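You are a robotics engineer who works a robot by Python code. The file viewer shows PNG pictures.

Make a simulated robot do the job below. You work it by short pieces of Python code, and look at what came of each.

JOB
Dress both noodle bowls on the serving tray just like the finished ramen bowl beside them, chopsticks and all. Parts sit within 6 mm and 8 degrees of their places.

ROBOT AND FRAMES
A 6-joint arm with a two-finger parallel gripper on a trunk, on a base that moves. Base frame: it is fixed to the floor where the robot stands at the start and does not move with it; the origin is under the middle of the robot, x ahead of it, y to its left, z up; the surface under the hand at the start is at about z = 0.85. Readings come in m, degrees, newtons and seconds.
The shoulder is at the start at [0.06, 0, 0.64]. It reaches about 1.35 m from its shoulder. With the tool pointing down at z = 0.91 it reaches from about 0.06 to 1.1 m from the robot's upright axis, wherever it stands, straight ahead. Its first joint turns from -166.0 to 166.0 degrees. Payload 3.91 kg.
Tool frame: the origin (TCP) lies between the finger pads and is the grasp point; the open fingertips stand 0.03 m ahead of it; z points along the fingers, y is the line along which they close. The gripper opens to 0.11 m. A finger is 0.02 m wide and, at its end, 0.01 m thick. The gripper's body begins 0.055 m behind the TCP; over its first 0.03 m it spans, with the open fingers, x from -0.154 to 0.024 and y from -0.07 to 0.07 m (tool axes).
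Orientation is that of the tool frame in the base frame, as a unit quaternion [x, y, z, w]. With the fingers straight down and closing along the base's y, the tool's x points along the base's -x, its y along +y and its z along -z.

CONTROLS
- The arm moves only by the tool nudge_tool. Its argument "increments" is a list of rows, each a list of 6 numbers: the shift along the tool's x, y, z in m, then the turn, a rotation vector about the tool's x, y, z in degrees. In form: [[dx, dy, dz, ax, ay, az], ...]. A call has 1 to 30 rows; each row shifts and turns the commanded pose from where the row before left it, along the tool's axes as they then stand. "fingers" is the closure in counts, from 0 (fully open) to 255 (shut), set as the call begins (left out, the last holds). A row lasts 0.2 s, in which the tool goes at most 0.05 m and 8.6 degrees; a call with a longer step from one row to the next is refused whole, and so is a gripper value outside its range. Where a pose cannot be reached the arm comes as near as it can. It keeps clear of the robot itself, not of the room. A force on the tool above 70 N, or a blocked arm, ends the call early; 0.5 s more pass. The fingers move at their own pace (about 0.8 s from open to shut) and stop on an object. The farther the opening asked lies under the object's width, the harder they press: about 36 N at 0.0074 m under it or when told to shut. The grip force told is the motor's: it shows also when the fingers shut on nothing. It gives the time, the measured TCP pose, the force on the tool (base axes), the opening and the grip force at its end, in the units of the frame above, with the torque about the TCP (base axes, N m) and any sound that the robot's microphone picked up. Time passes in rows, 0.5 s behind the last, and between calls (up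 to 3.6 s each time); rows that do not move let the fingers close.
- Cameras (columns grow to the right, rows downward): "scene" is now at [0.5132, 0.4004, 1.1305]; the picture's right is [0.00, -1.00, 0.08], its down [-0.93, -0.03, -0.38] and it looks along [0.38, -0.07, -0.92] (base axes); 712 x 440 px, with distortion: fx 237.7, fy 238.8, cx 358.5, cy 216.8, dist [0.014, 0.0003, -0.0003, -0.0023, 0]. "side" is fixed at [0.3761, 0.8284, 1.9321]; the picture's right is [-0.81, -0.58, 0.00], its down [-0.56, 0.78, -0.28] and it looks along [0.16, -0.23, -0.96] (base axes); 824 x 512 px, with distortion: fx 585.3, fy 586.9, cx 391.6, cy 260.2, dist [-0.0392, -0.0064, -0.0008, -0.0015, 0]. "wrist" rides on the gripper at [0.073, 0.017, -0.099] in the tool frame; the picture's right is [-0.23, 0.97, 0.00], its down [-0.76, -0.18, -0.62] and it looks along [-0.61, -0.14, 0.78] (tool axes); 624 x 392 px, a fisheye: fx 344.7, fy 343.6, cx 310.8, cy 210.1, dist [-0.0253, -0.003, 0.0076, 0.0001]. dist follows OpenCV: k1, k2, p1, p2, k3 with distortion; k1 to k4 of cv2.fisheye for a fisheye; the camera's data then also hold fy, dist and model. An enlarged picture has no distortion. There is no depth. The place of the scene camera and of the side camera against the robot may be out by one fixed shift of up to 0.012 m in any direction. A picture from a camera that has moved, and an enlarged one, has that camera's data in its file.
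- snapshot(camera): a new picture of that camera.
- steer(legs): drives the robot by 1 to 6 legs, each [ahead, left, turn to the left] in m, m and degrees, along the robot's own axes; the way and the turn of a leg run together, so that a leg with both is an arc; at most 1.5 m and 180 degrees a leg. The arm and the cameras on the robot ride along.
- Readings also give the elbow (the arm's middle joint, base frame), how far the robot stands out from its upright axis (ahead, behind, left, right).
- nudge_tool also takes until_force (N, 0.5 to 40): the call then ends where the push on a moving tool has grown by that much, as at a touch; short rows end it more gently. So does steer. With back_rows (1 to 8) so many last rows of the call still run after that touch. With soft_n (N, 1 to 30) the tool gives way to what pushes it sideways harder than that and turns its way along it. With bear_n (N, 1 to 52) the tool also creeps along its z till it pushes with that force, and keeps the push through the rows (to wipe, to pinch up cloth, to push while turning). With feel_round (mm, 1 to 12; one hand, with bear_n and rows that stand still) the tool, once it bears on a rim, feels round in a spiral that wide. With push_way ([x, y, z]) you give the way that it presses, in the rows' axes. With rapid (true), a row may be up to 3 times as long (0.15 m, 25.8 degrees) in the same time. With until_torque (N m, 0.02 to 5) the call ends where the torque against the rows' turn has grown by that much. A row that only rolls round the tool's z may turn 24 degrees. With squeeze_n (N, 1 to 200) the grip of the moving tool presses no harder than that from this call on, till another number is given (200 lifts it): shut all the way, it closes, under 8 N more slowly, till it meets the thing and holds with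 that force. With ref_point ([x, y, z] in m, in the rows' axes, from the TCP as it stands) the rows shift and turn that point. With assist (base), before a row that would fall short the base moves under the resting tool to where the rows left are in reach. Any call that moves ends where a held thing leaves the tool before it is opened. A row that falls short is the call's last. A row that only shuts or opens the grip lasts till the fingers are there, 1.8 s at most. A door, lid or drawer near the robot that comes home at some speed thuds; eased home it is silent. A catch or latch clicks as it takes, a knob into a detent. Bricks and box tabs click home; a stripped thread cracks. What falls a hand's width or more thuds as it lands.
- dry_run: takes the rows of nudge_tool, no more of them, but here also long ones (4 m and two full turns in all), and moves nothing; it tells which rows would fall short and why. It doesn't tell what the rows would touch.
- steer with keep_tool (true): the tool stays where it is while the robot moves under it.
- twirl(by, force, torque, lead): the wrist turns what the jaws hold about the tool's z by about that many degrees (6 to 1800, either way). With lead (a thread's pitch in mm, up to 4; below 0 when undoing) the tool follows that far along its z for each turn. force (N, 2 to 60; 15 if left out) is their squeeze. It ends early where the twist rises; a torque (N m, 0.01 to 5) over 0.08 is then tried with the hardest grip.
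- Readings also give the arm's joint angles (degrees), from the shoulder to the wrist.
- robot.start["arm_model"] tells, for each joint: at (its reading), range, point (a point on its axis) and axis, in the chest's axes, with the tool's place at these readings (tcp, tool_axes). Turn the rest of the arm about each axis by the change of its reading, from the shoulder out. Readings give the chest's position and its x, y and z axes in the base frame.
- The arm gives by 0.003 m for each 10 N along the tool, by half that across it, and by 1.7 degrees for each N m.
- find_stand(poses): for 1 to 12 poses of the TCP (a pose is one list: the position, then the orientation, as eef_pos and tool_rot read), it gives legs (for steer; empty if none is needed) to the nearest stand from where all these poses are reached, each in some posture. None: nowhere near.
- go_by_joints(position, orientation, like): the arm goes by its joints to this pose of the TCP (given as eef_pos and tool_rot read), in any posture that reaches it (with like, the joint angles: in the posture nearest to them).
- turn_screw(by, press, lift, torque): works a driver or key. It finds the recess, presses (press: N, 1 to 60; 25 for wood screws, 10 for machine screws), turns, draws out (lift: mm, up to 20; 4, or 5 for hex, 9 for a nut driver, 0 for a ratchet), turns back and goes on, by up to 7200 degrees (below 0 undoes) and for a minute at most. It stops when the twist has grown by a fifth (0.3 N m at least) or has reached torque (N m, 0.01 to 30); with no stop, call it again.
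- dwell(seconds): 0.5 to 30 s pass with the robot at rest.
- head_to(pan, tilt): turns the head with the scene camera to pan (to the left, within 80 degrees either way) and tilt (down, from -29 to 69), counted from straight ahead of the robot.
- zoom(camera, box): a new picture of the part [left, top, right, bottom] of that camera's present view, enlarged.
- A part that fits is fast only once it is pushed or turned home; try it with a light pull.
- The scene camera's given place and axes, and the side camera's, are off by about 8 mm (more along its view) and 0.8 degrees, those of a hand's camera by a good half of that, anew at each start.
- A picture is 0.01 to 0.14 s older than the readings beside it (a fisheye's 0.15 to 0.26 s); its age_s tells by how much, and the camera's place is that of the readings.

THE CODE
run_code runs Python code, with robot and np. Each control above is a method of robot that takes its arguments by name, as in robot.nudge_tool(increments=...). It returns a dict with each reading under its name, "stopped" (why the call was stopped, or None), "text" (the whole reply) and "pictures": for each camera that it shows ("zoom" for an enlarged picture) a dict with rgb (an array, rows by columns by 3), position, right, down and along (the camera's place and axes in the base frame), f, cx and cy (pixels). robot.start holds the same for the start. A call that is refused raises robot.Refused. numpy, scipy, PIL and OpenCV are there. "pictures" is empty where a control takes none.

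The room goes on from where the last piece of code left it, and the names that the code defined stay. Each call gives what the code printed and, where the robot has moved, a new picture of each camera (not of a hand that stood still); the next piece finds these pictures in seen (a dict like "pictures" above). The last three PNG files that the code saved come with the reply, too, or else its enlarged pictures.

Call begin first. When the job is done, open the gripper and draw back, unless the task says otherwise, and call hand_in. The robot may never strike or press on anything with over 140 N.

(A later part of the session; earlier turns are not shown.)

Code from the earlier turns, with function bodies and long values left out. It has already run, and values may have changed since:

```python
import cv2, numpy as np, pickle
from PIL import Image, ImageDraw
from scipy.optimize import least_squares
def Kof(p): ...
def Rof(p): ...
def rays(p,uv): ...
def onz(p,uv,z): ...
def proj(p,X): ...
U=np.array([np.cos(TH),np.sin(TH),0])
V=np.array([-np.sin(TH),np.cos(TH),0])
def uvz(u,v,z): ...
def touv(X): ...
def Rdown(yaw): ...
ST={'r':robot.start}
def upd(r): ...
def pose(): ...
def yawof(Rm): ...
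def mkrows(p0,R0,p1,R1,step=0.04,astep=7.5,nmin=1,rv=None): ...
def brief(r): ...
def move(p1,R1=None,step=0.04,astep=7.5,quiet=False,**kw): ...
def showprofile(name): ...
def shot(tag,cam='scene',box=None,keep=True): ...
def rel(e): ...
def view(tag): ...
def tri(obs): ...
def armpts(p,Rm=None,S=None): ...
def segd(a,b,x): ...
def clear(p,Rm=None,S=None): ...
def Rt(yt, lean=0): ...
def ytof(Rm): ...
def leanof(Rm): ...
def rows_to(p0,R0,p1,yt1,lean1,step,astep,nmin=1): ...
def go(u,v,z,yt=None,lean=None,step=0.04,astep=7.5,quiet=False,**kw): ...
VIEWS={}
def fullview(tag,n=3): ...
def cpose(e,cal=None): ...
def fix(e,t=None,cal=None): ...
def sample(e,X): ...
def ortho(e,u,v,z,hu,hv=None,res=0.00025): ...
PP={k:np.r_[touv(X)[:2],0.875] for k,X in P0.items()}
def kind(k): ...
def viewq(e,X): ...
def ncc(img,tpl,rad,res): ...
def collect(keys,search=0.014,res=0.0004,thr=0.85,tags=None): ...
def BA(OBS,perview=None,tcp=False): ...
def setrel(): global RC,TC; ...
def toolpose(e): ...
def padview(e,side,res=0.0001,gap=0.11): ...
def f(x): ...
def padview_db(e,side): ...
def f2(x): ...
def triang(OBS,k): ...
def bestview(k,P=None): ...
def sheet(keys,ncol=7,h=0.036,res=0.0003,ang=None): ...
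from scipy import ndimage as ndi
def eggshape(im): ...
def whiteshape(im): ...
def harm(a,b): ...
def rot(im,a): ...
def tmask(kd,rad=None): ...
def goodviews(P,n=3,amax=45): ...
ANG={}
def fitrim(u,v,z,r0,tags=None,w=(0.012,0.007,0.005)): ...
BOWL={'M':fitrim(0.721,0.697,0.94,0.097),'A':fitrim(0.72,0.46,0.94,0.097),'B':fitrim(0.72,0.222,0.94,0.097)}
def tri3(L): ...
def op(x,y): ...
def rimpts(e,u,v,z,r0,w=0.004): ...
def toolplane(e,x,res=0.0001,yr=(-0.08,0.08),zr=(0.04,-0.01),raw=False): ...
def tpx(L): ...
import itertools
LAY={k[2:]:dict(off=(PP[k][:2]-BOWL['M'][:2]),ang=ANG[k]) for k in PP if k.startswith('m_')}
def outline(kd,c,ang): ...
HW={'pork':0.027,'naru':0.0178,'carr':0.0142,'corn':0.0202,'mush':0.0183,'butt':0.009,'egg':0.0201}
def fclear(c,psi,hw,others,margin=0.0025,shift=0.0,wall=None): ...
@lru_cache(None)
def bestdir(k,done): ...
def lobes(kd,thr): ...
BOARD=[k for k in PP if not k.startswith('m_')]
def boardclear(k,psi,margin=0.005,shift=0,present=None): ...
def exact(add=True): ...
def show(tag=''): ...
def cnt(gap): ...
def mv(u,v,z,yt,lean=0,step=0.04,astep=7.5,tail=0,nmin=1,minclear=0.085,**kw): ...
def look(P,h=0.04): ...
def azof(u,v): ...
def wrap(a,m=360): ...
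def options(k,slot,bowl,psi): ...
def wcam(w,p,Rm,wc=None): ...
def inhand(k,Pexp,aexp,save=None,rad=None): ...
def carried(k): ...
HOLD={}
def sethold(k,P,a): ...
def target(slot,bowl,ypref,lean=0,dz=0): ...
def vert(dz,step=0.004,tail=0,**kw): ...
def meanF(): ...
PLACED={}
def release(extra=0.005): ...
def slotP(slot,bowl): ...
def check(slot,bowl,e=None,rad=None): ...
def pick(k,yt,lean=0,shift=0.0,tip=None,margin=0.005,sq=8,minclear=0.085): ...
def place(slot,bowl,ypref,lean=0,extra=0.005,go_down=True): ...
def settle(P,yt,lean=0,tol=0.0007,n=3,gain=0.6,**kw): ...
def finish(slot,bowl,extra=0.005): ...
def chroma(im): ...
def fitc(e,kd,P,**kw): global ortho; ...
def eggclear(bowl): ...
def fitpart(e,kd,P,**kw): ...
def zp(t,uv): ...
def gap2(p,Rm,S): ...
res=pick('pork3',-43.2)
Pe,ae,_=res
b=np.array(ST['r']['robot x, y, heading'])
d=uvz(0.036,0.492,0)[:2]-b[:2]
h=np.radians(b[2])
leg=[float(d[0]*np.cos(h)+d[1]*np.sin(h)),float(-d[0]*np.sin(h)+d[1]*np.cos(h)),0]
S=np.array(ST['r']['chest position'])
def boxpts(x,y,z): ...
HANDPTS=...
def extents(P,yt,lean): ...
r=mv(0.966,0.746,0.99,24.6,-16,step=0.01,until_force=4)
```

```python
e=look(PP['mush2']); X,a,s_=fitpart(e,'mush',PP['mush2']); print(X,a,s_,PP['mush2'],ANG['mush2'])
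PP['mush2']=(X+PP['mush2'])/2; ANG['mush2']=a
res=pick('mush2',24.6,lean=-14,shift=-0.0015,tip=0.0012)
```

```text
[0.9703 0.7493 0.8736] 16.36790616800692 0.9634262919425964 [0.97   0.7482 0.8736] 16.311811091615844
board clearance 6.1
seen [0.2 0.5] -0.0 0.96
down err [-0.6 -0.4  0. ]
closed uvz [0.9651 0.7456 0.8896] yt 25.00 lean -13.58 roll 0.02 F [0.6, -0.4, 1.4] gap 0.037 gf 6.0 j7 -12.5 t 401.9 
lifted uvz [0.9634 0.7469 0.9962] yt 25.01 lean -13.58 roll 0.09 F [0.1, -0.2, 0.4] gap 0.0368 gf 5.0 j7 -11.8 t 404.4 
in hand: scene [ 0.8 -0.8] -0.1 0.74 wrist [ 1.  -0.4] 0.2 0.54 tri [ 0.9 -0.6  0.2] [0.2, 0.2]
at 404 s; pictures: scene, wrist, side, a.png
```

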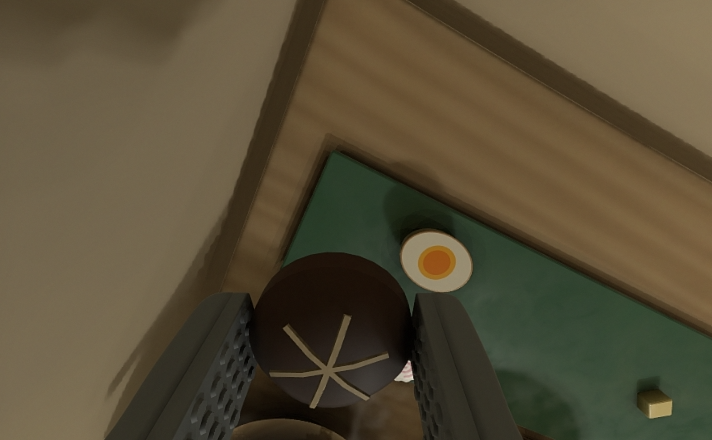

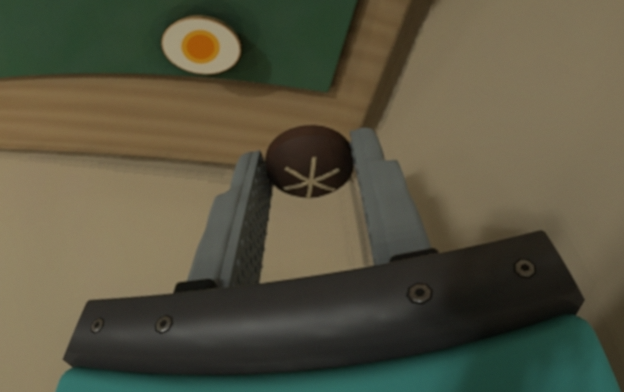

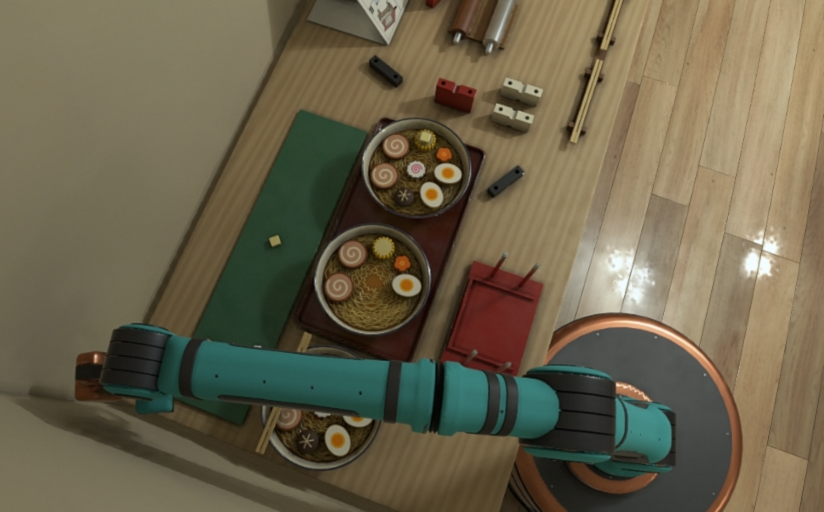

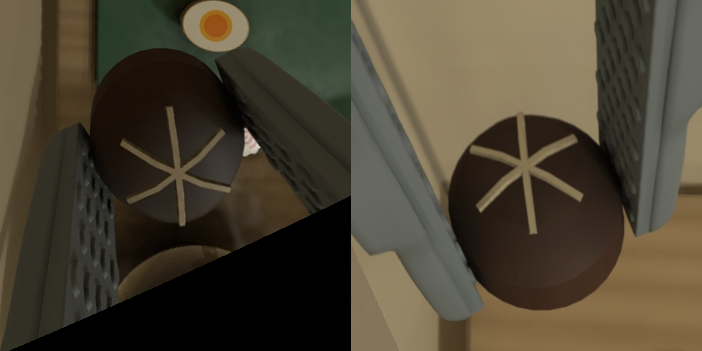

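```python
Pe,ae,_=res; sethold('mush2',Pe+[0.0007,-0.0005,0],ae)
mv(0.90,0.64,1.0,25,-13.6,step=0.025)
place('mush','A',-72,lean=-13.6); check('pork2','A'); eggclear('A')
```

```text
target [0.7186 0.5296 0.9428] -71.68289822668687
finger clearance 4.8
above uvz [0.7185 0.5292 0.9653] yt -71.39 lean -13.63 roll 0.19 F [0.6, -0.2, 0.6] gap 0.0368 gf 5.0 j7 79.0 t 411.4 
F [-0.14, -0.19, 0.04]
down err [-0.4 -0.2  0.1]
open uvz [0.7182 0.5298 0.9427] yt -71.38 lean -13.62 roll 0.09 F [1.2, -0.2, 1.2] gap 0.042 gf 0.3 j7 79.6 t 414.8 
CHECK A mush err mm [-0.5 -0.9] deg 4.8 score 0.94
CHECK A pork2 err mm [-0.   0.5] deg 3.8 score 1.00
0 [('egg1', 0.6), ('mush', 0.0)] 12.2
0.002 [('egg1', 2.3), ('mush', 1.2)] 10.4
0.004 [('egg1', 3.5), ('mush', 2.5)] 8.6
0.005 [('egg1', 4.3), ('mush', 3.3)] 7.7
0.006 [('egg1', 5.1), ('mush', 4.1)] 6.7
0.007 [('egg1', 5.8), ('mush', 4.9)] 5.8
at 418 s; pictures: scene, wrist, side, 1198_zoom.png, 1200_zoom.png
```

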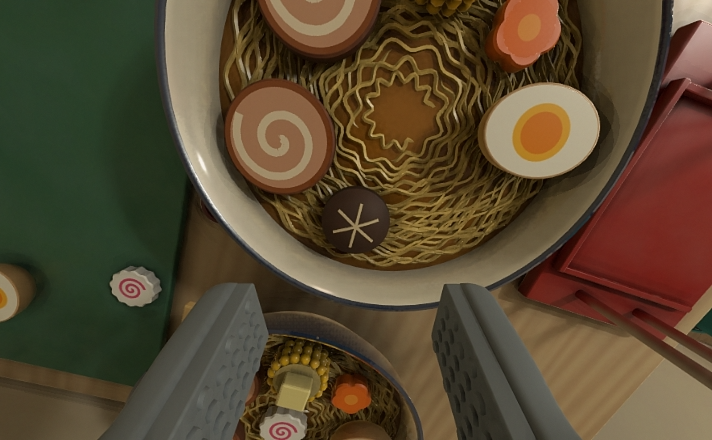

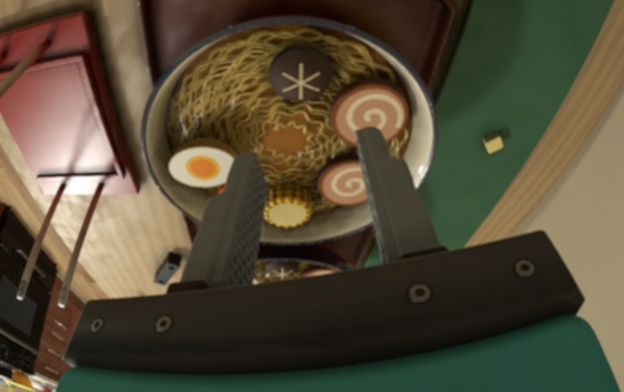

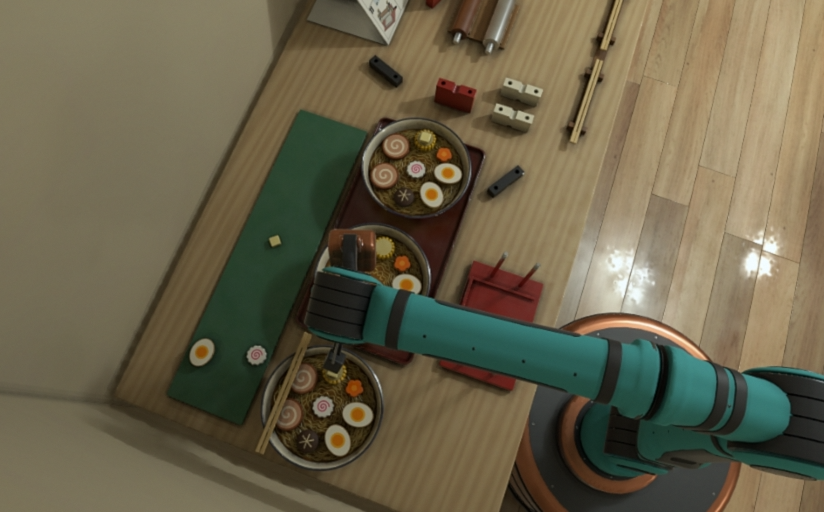

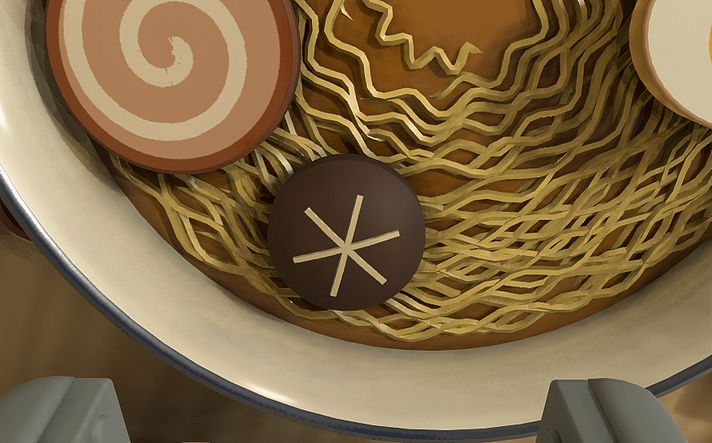

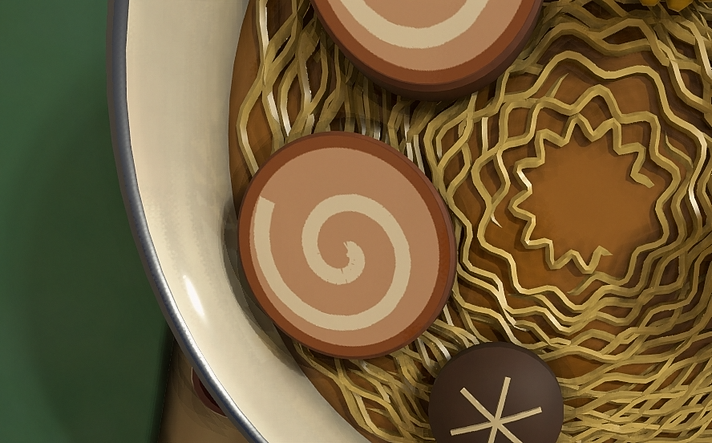

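```python
mv(0.88,0.62,1.01,-99.6,0)
res=pick('egg3',-99.6,shift=0.005,tip=0.008,minclear=0.08)
```

```text
board clearance 43.8
seen [0.7 0.7] -0.1 0.99
down err [ 0.5 -0.8  0.2]
closed uvz [0.9668 0.6879 0.8949] yt -99.73 lean -0.07 roll -0.31 F [0.3, -0.1, 0.3] gap 0.0385 gf 9.6 j7 110.1 t 425.8 
lifted uvz [0.9667 0.687  0.9938] yt -99.73 lean -0.07 roll -0.29 F [-0.6, -0.6, -0.9] gap 0.0385 gf 9.2 j7 110.1 t 427.8 
in hand: scene [ 1.7 -0.4] -7.7 0.77 wrist [ 1.7 -0.5] -2.3 0.77 tri [ 1.7 -0.5  0.1] [0.02, 0.02]
at 428 s; pictures: scene, wrist, side, a.png
```

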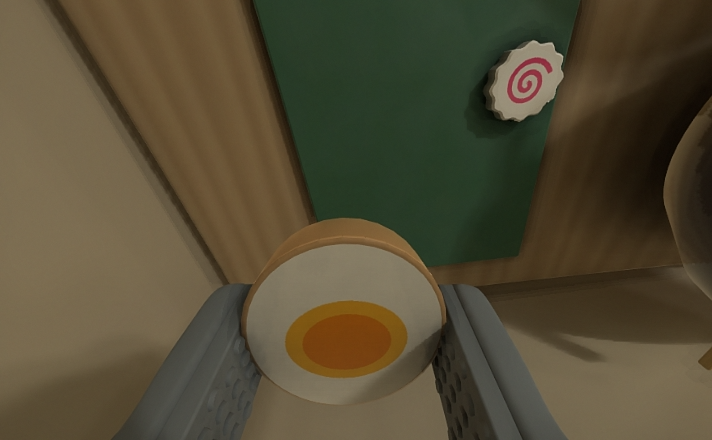

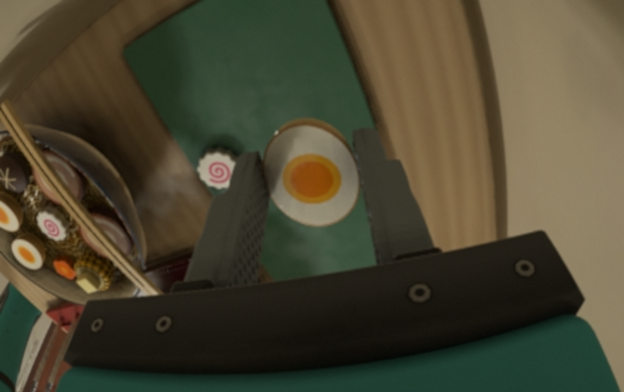

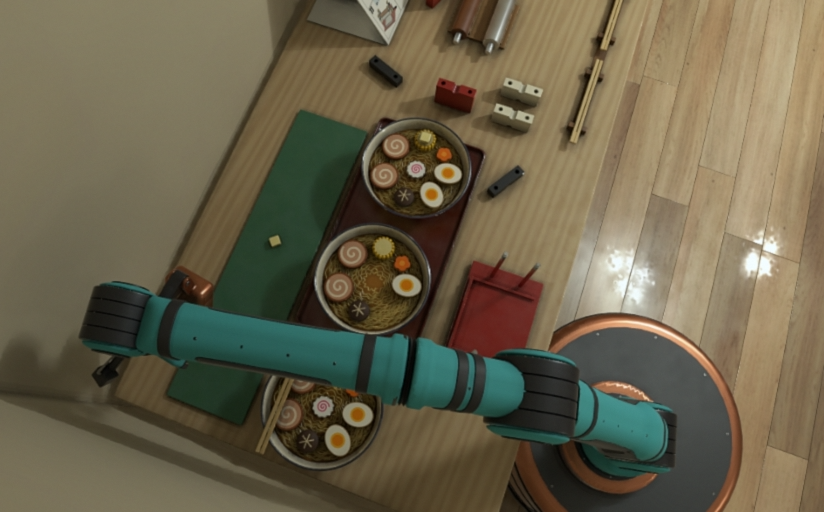

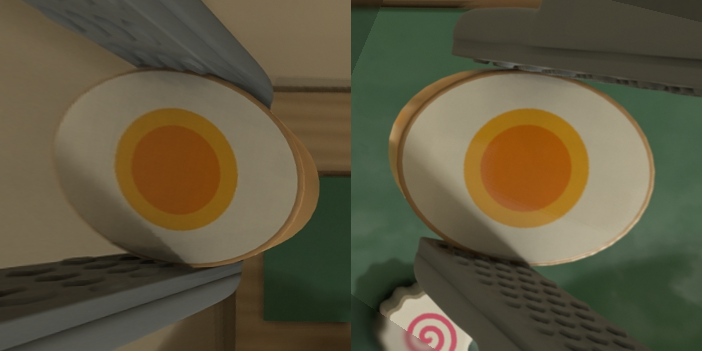

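```python
Pe,ae,_=res; sethold('egg3',Pe+[0.0017,-0.0004,0],ae)
mv(0.90,0.63,1.0,-99.7,0,step=0.025,minclear=0.08)
place('egg2','A',-43.5,extra=0.0045,go_down=False)
def eggaxis(c,P):
    th=np.radians(np.arange(0,360,3.)); rs=np.arange(0.014,0.030,0.0001)
    X=(P[0]+np.cos(th)[:,None]*rs)[...,None]*U+(P[1]+np.sin(th)[:,None]*rs)[...,None]*V+np.array([0,0,P[2]])
    im,ok=sample(c,X); g=im.astype(float)+2; q=ndi.gaussian_filter1d(g[...,1]/g[...,0],2,axis=1); pts=[]
    for i in range(len(th)):
        ref=np.median(q[i,5:25]); j=np.nonzero(q[i,25:]<ref-0.06)[0]
        if len(j) and ok[i].all(): r_=rs[25+j[0]]; pts.append((r_*np.cos(th[i]),r_*np.sin(th[i])))
    pts=np.array(pts)
    def f(x):
        d=pts-x[:2]; l=d[:,0]*np.cos(x[2])+d[:,1]*np.sin(x[2]); w=-d[:,0]*np.sin(x[2])+d[:,1]*np.cos(x[2]); return (np.hypot(l/x[3],w/x[4])-1)*21
    s=min((least_squares(f,[0,0,a0,0.0245,0.0187],loss='cauchy',f_scale=0.2,x_scale=[1e-3,1e-3,.05,1e-3,1e-3],bounds=([-.005,-.005,-9,.022,.017],[.005,.005,9,.027,.0205])) for a0 in (0,0.8,1.6,2.4)),key=lambda s:s.cost)
    return np.round(s.x[:2]*1000,1),round(wrap(np.degrees(s.x[2]),180),1),np.round(s.x[3:]*1000,1),len(pts),round(np.median(np.abs(s.fun)),2)
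p,Rm,e=exact(); Pn=touv(p+Rm.apply(HOLD['Xt']))
w=wcam(robot.snapshot(camera='wrist')['pictures']['wrist'],p,Rm); w['tiles']=[robot.zoom(camera='wrist',box=[220,95,400,255])['pictures']['zoom']]
print('expected axis',wrap(HOLD['da']+ytof(Rm)+13.7,180)); print(eggaxis(e,Pn)); print(eggaxis(w,Pn)); print('model',eggaxis(VIEWS['v7'],PP['m_egg2']))
```

```text
target [0.6689 0.5078 0.9481] -43.628126075762054
finger clearance 3.3
above uvz [0.6686 0.5081 0.9694] yt -43.45 lean -0.06 roll 0.17 F [0.2, 0.7, -0.2] gap 0.0385 gf 9.2 j7 41.6 t 433.6 
expected axis -43.30595490775528
(array([-0.4,  0.4]), np.float64(-51.2), array([25. , 18.8]), 116, np.float64(0.05))
(array([-0.5,  0.2]), np.float64(-39.5), array([24.8, 18.7]), 118, np.float64(0.04))
model (array([0.1, 0. ]), np.float64(-43.8), array([24.8, 19. ]), 120, np.float64(0.03))
at 434 s; pictures: scene, wrist, side, 1253_zoom.png
```

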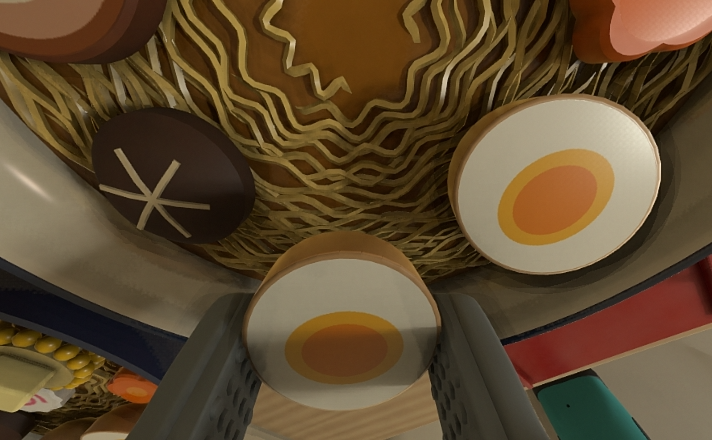

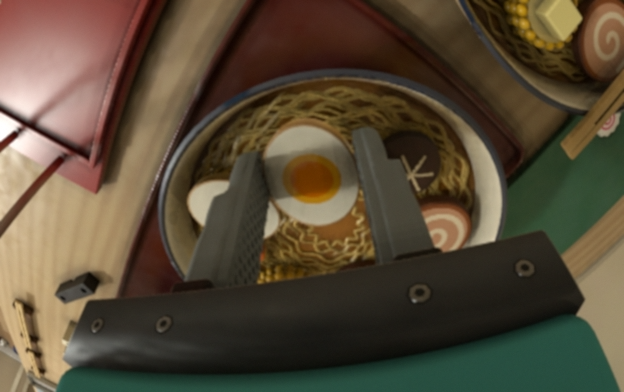

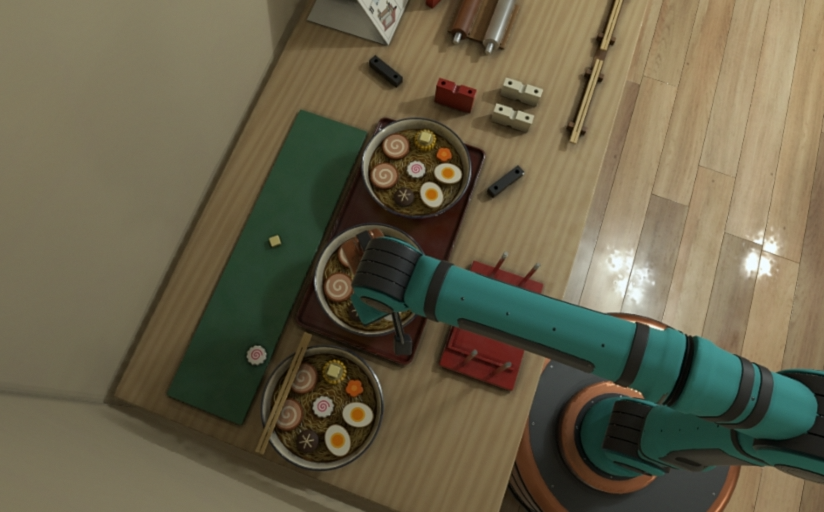

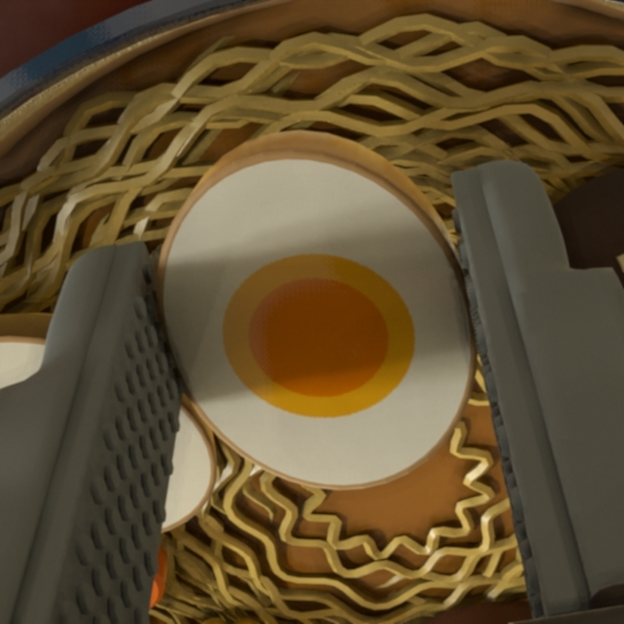

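```python
finish('egg2','A',extra=0.0045); check('egg1','A'); check('mush','A')
e=look(slotP('egg2','A')); print(eggaxis(e,slotP('egg2','A')))
```

```text
stopped: stopped in row 2: the force on the tool changed by as much as was asked; the commanded pose now lies on the row's line, as far along as the tool got
F [0.06, 0.48, 1.23]
down err [ 0.1 -0.1  0.9]
open uvz [0.6695 0.5079 0.9489] yt -43.46 lean -0.00 roll 0.10 F [-0.6, -0.3, -0.1] gap 0.0427 gf 0.1 j7 41.6 t 438.2 
CHECK A egg2 err mm [-0.5  0.5] deg 0.8 score 0.99
CHECK A egg1 err mm [-0.6 -1.1] deg 1.2 score 0.99
CHECK A mush err mm [-0.5 -0.9] deg 4.8 score 0.91
(array([-0.4,  0.6]), np.float64(-42.6), array([24.8, 18.9]), 120, np.float64(0.03))
at 440 s; pictures: scene, wrist, side, 1273_zoom.png, 1275_zoom.png, 1277_zoom.png
```

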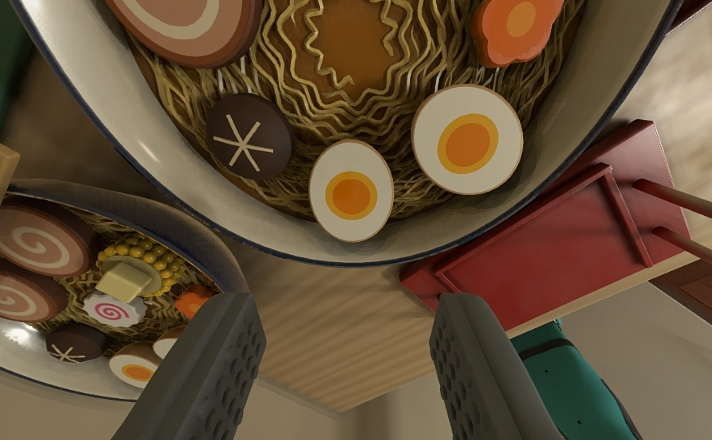

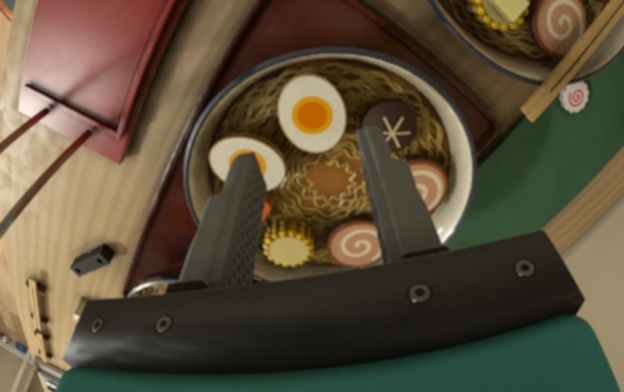

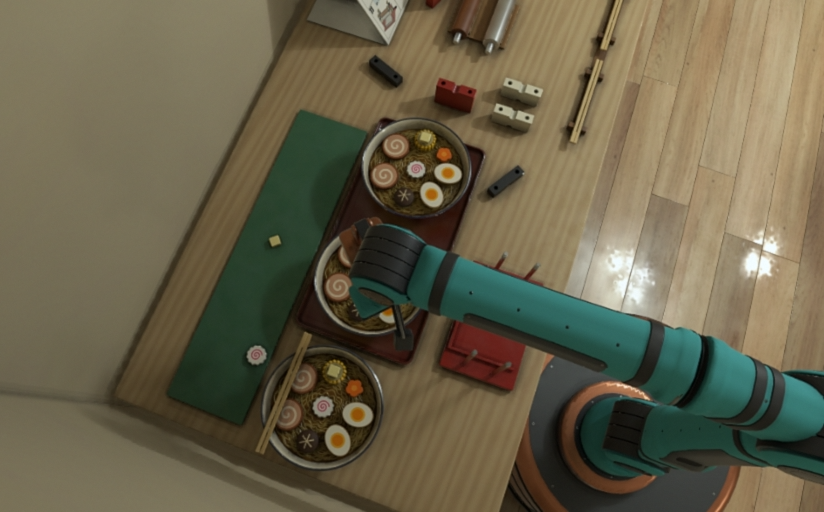

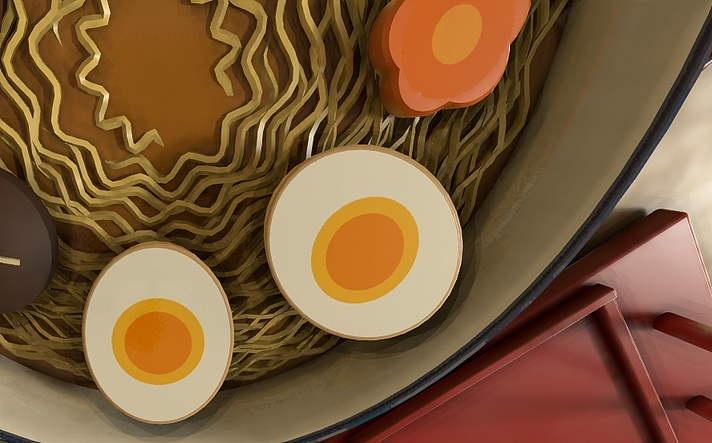

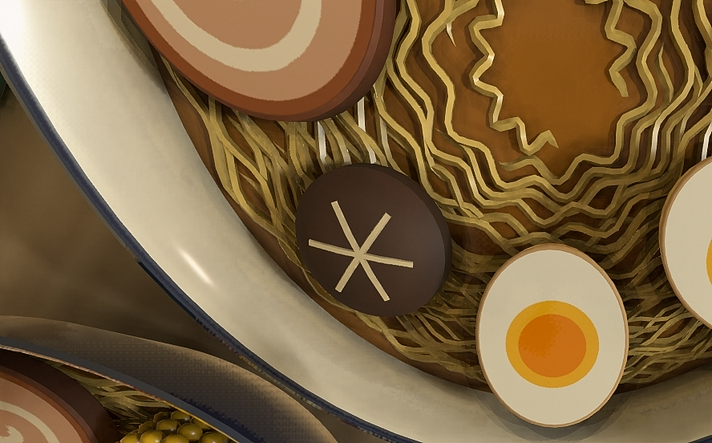

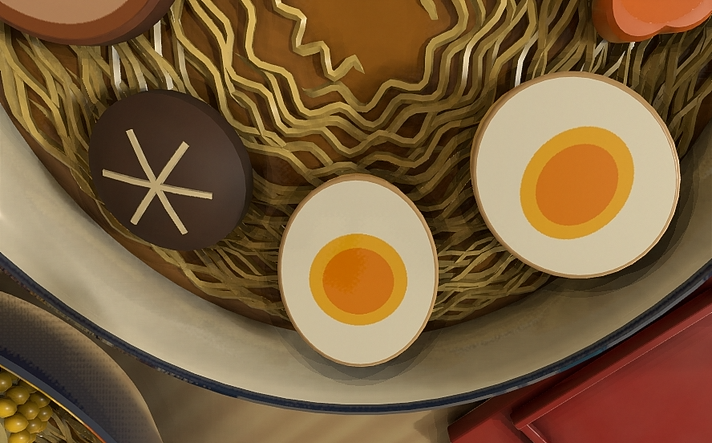

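```python
res=pick('naru2',-15.0)
```

```text
board clearance 173.3
seen [0.6 0.3] -0.1 0.99
down err [1.4 0.2 0.5]
closed uvz [0.8735 0.6555 0.8896] yt -14.99 lean 0.26 roll 0.23 F [-0.1, -0.2, 0.0] gap 0.0331 gf 7.8 j7 24.2 t 446.4 
lifted uvz [0.8729 0.6549 0.9936] yt -14.99 lean 0.27 roll 0.22 F [-0.2, 0.0, -0.3] gap 0.0331 gf 8.0 j7 24.2 t 448.7 
in hand: scene [-0.8  1.5] 3.3 0.95 wrist [1.  1.2] 0.7 0.97 tri [0.6 1.2 0.8] [0.19, 0.19]
at 449 s; pictures: scene, wrist, side, a.png
```

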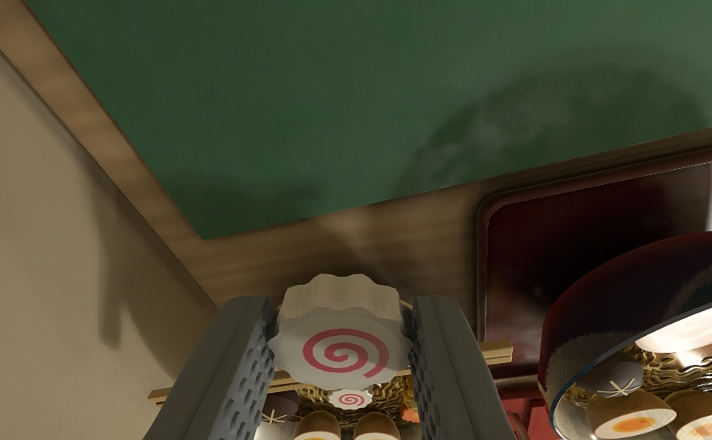

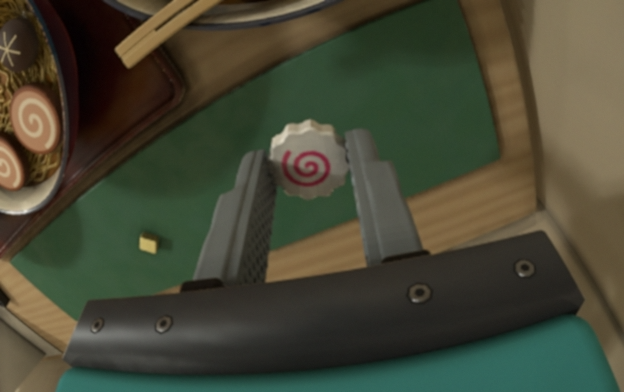

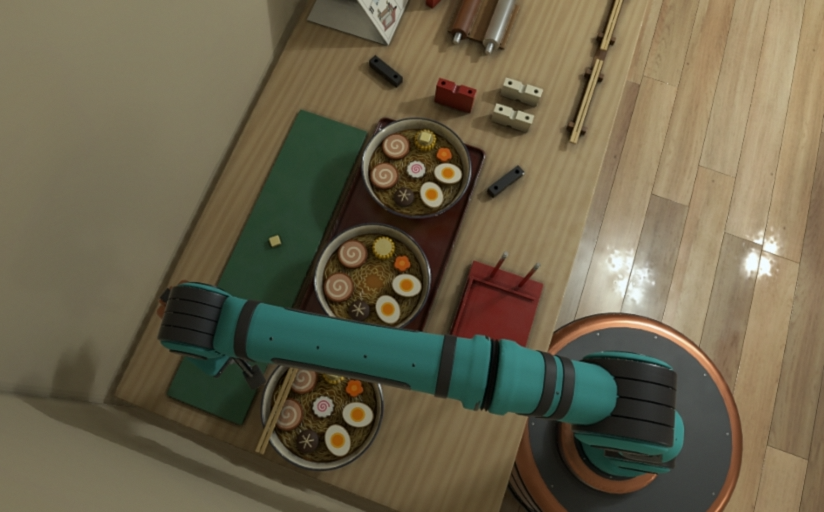

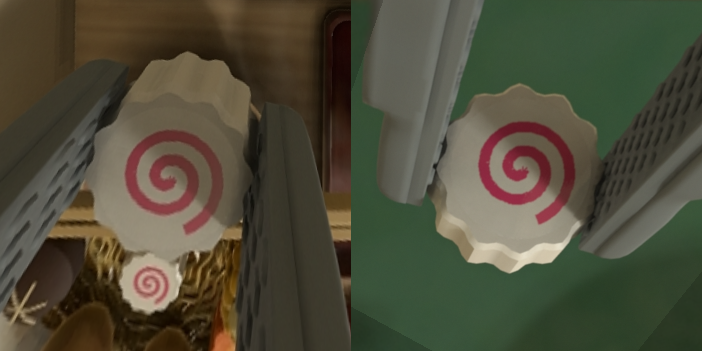

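```python
Pe,ae,_=res; sethold('naru2',Pe+[0.0003,0.0012,0],ae+0.3)
place('naru','A',-15.5)
def boardclear(k,psi,margin=0.005,shift=0,present=None):
    return fclear(PP[k][:2],psi,HW[kind(k)],[outline(kind(o),PP[o],ANG[o]) for o in BOARD if o!=k],margin=margin,shift=shift)
res=pick('butt2',42.0)
```

```text
target [0.7179 0.4628 0.9428] -15.896708992237478
finger clearance 6.9
above uvz [0.7179 0.4625 0.9658] yt -15.99 lean -0.04 roll 0.02 F [-0.7, -0.3, 0.7] gap 0.0331 gf 7.8 j7 10.2 t 452.0 
F [0.08, -0.05, 0.02]
down err [ 0.1 -0.1  1. ]
open uvz [0.7185 0.4628 0.9434] yt -15.99 lean 0.04 roll 0.02 F [-0.1, -0.4, 0.9] gap 0.0379 gf 0.1 j7 10.2 t 456.0 
CHECK A naru err mm [-0.  -0.2] deg -0.8 score 0.99
board clearance 1000
seen [1.  0.9] -0.1 0.98
down err [ 0.2 -1.3  0.1]
closed uvz [0.926  0.4408 0.8893] yt 41.74 lean 0.01 roll 0.13 F [0.8, -0.5, -0.2] gap 0.0173 gf 9.9 j7 -47.6 t 466.5 
lifted uvz [0.9241 0.4416 0.9949] yt 41.75 lean -0.03 roll 0.10 F [-0.9, -0.3, -0.9] gap 0.0173 gf 9.7 j7 -47.6 t 468.7 
in hand: scene [ 0.7 -0.4] 1.2 0.80 wrist [-1.9 -1.2] 1.0 0.48 tri [-1.1 -1.2 -1.2] [0.4, 0.4]
at 469 s; pictures: scene, wrist, side, a.png
```

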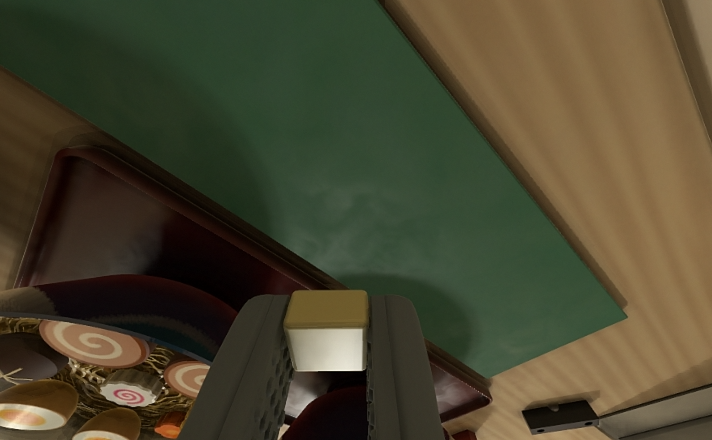

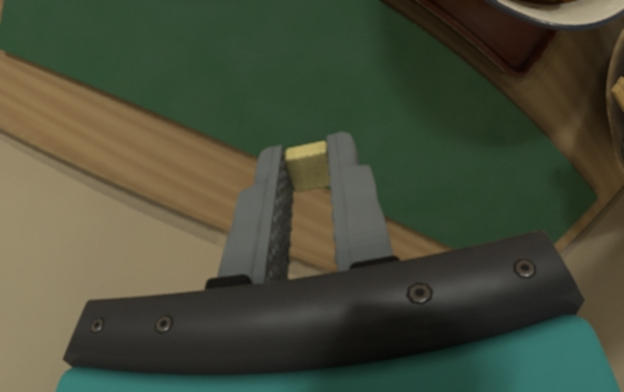

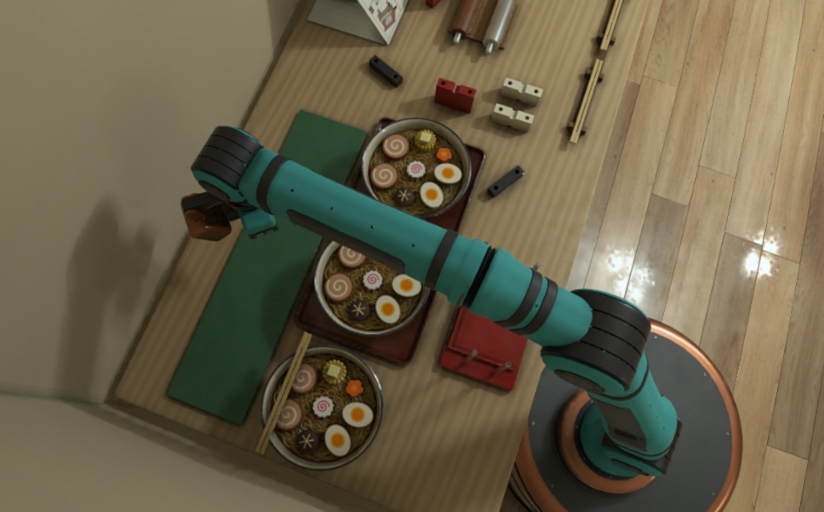

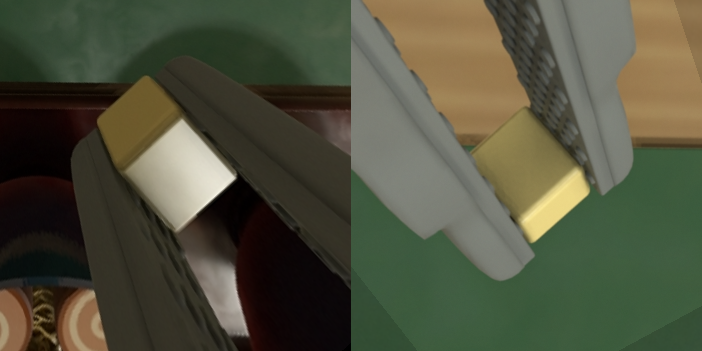

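```python
Pe,ae,_=res; sethold('butt2',Pe+[0.0013,-0.0002,0],ae)
place('butt','A',0)
mv(0.72,0.40,1.10,0)
mv(0.62,0.10,1.10,-20,fingers=cnt(0.06))
mv(0.46,-0.06,1.06,0,tail=3); show(); ec1=fullview('ch1')
```

```text
target [0.7184 0.4019 0.9609] -0.3550652993900698
above uvz [0.719  0.4022 0.9732] yt -0.11 lean 0.08 roll -0.15 F [0.6, -0.2, 0.7] gap 0.0173 gf 9.4 j7 -11.0 t 472.4 
F [0.0, 0.05, -0.21]
down err [-0.7 -0.2 -0.6]
open uvz [0.7178 0.4025 0.9601] yt -0.11 lean -0.35 roll -0.14 F [0.4, 0.3, 0.4] gap 0.0223 gf 0.2 j7 -11.0 t 475.4 
CHECK A butt err mm [ 0.1 -0.8] deg -0.2 score 0.86
 uvz [ 0.4596 -0.0592  1.0609] yt -0.11 lean 0.13 roll 0.39 F [0.1, 0.7, 0.7] gap 0.0602 gf 0.1 j7 -57.5 t 483.9
at 484 s; pictures: scene, wrist, side, 1411_zoom.png, 1412_zoom.png, 1413_zoom.png
```

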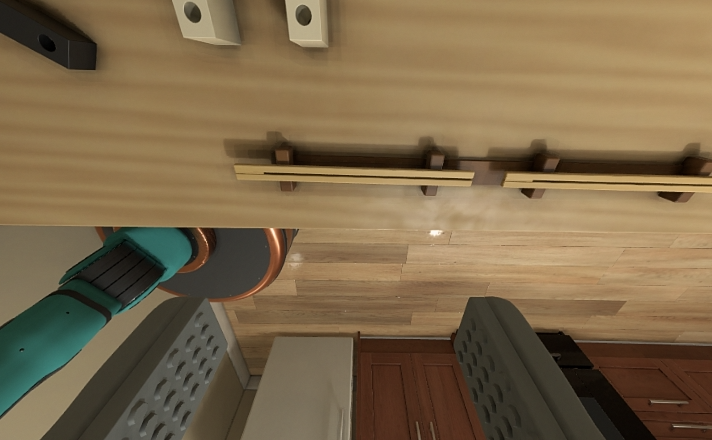

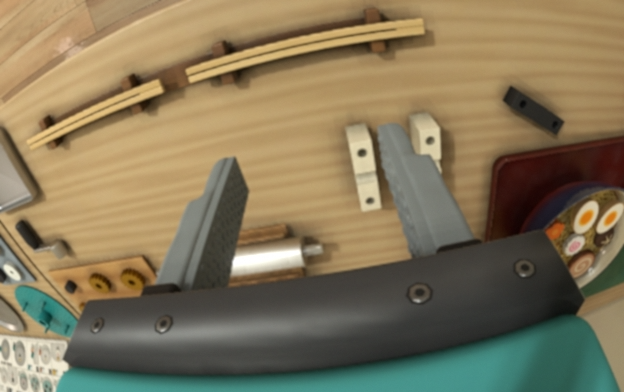

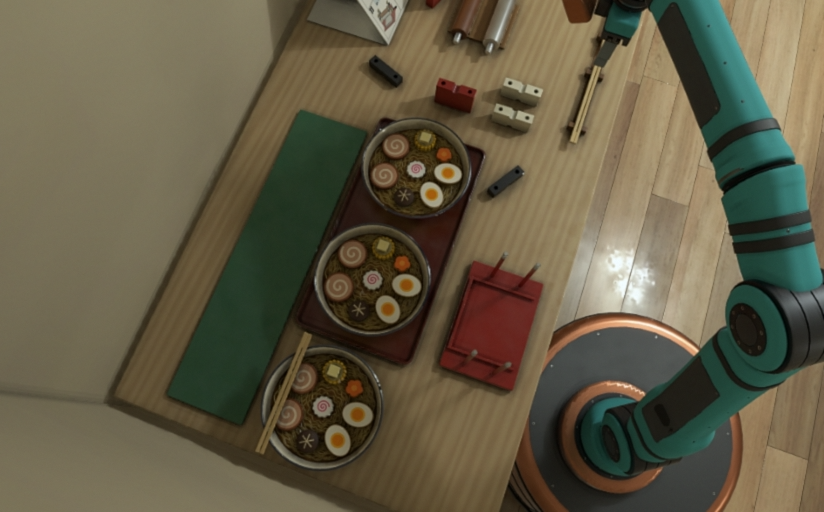

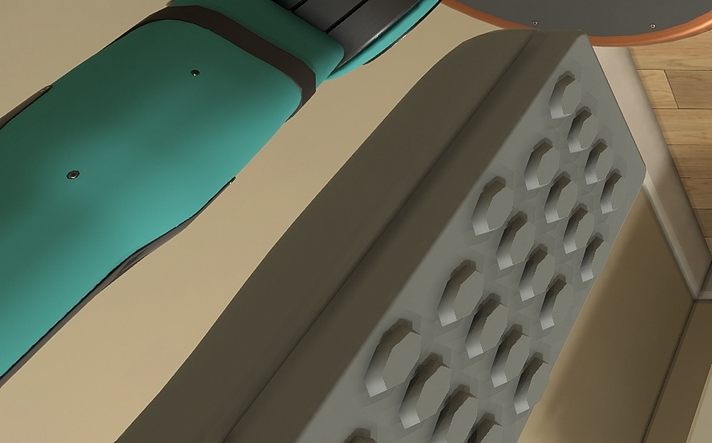

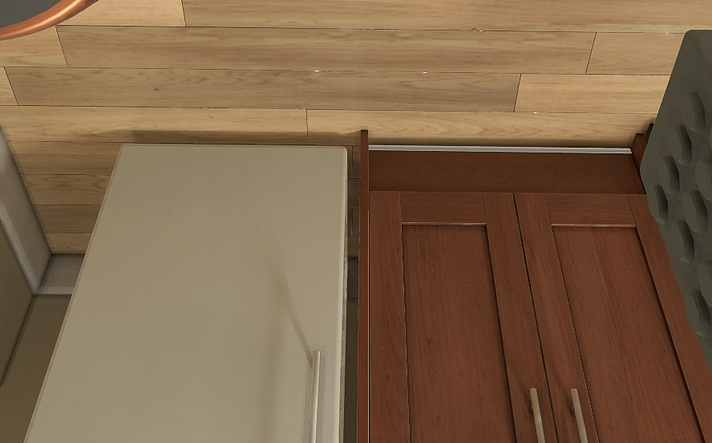

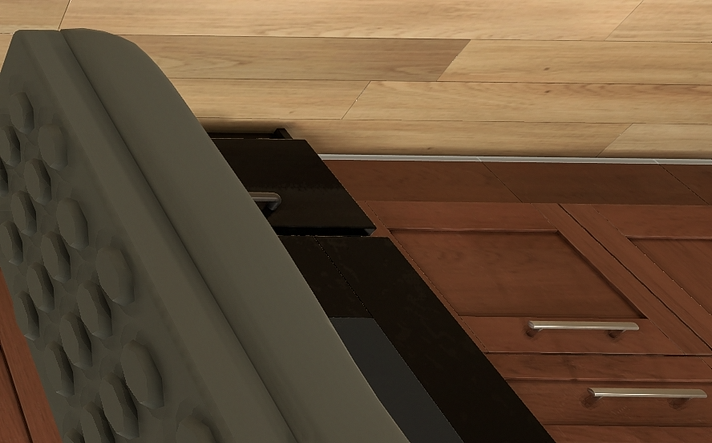

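```python
mv(0.38,-0.17,1.06,0,tail=3); ec2=fullview('ch2')
mv(0.46,-0.29,1.06,0,tail=3); ec3=fullview('ch3')
CH=['ch1','ch2','ch3']
ims=[ortho(VIEWS[t],0.425,-0.17,0.875,0.03,0.26,0.00035)[0] for t in CH]
Image.fromarray(np.vstack(ims)).save('a.png'); print(ims[0].shape)
```

```text
(173, 1487, 3)
at 487 s; pictures: scene, wrist, side, a.png
```

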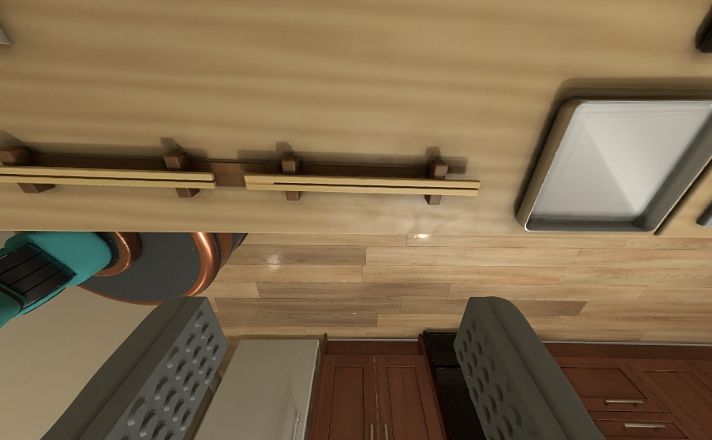

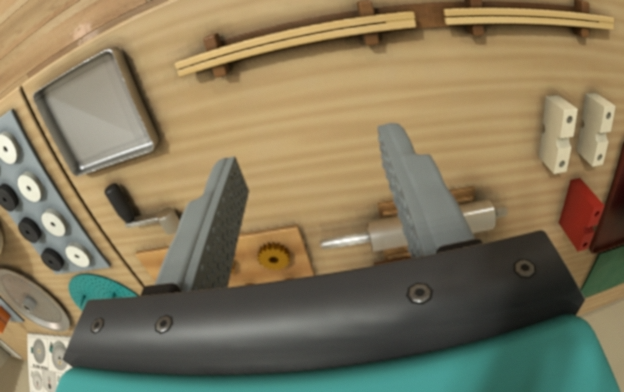

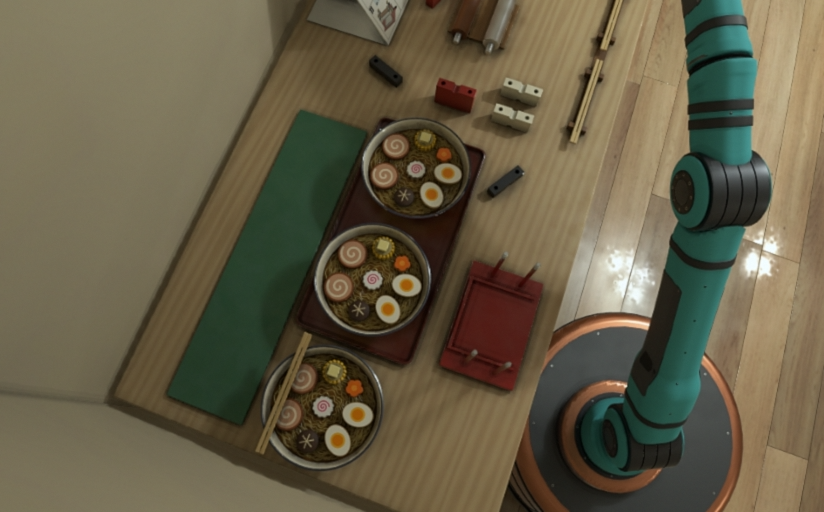

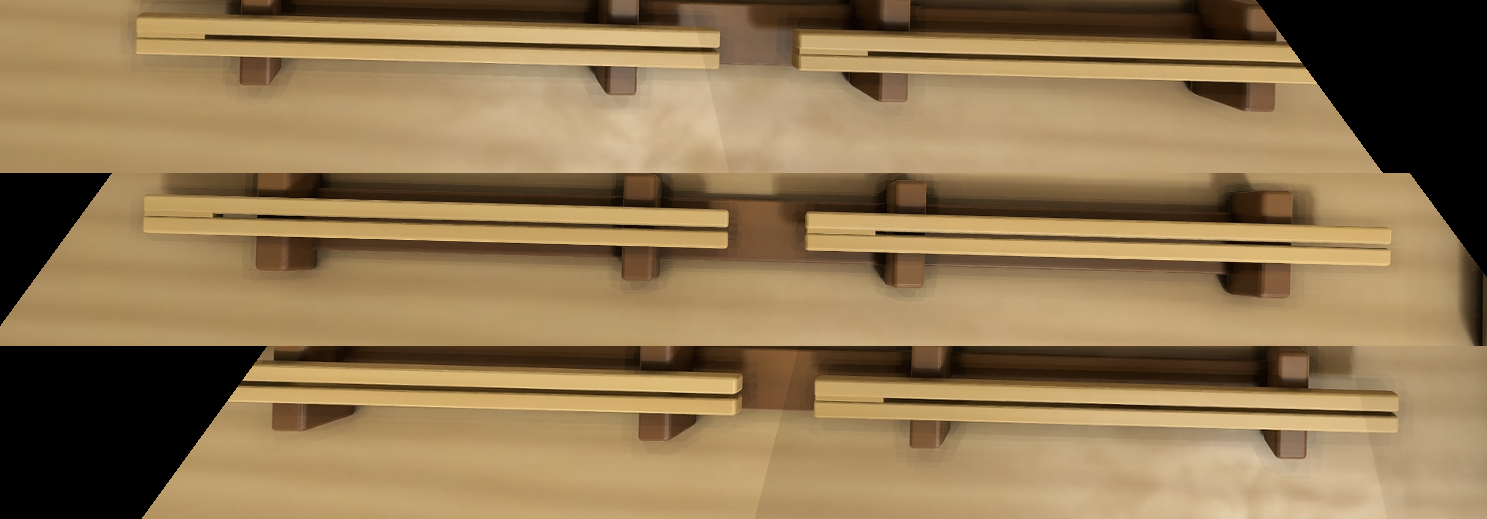

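```python
def opc(x,y): return uvz(0.425-(y-86)*0.00035,-0.17-(x-743)*0.00035,0.875)
print(tri3([(ec1,opc(205,37)),(ec2,opc(213,42))])); n2,_=tri3([(ec1,opc(868,53)),(ec2,opc(876,60)),(ec3,opc(884,55))]); print(n2,_)
print('rest top',tri3([(ec1,opc(906,100)),(ec2,opc(924,113)),(ec3,opc(941,100))]))
zc=n2[2]
def chopfit(e,u,v,z,ang=0,show=None):
    # outline of the light wood on a plane: centre, direction, width, ends
    res=0.0002; im,ok=ortho(e,u,v,z,0.02,0.125,res=res); return im
ims=[ortho(VIEWS[t],0.44,vv,zc,0.015,0.125,0.0002)[0] for t,vv in (('ch1',-0.065),('ch2',-0.065),('ch2',-0.30),('ch3',-0.30))]
ims+=[ortho(VIEWS[t],0.7875,0.697,0.932,0.015,0.125,0.0002)[0] for t in ('v8','v6')]
for im in ims: cv2.drawMarker(im,(625,75),(0,0,255),cv2.MARKER_CROSS,20,1)
Image.fromarray(np.vstack(ims)).save('a.png'); print(ims[0].shape)
```

```text
(array([0.4405, 0.0202, 0.8703]), [0.11, 0.11])
[ 0.4342 -0.2176  0.8701] [0.38, 0.06, 0.32]
rest top (array([ 0.4147, -0.2364,  0.864 ]), [0.13, 0.23, 0.13])
(151, 1251, 3)
at 487 s; pictures: a.png
```

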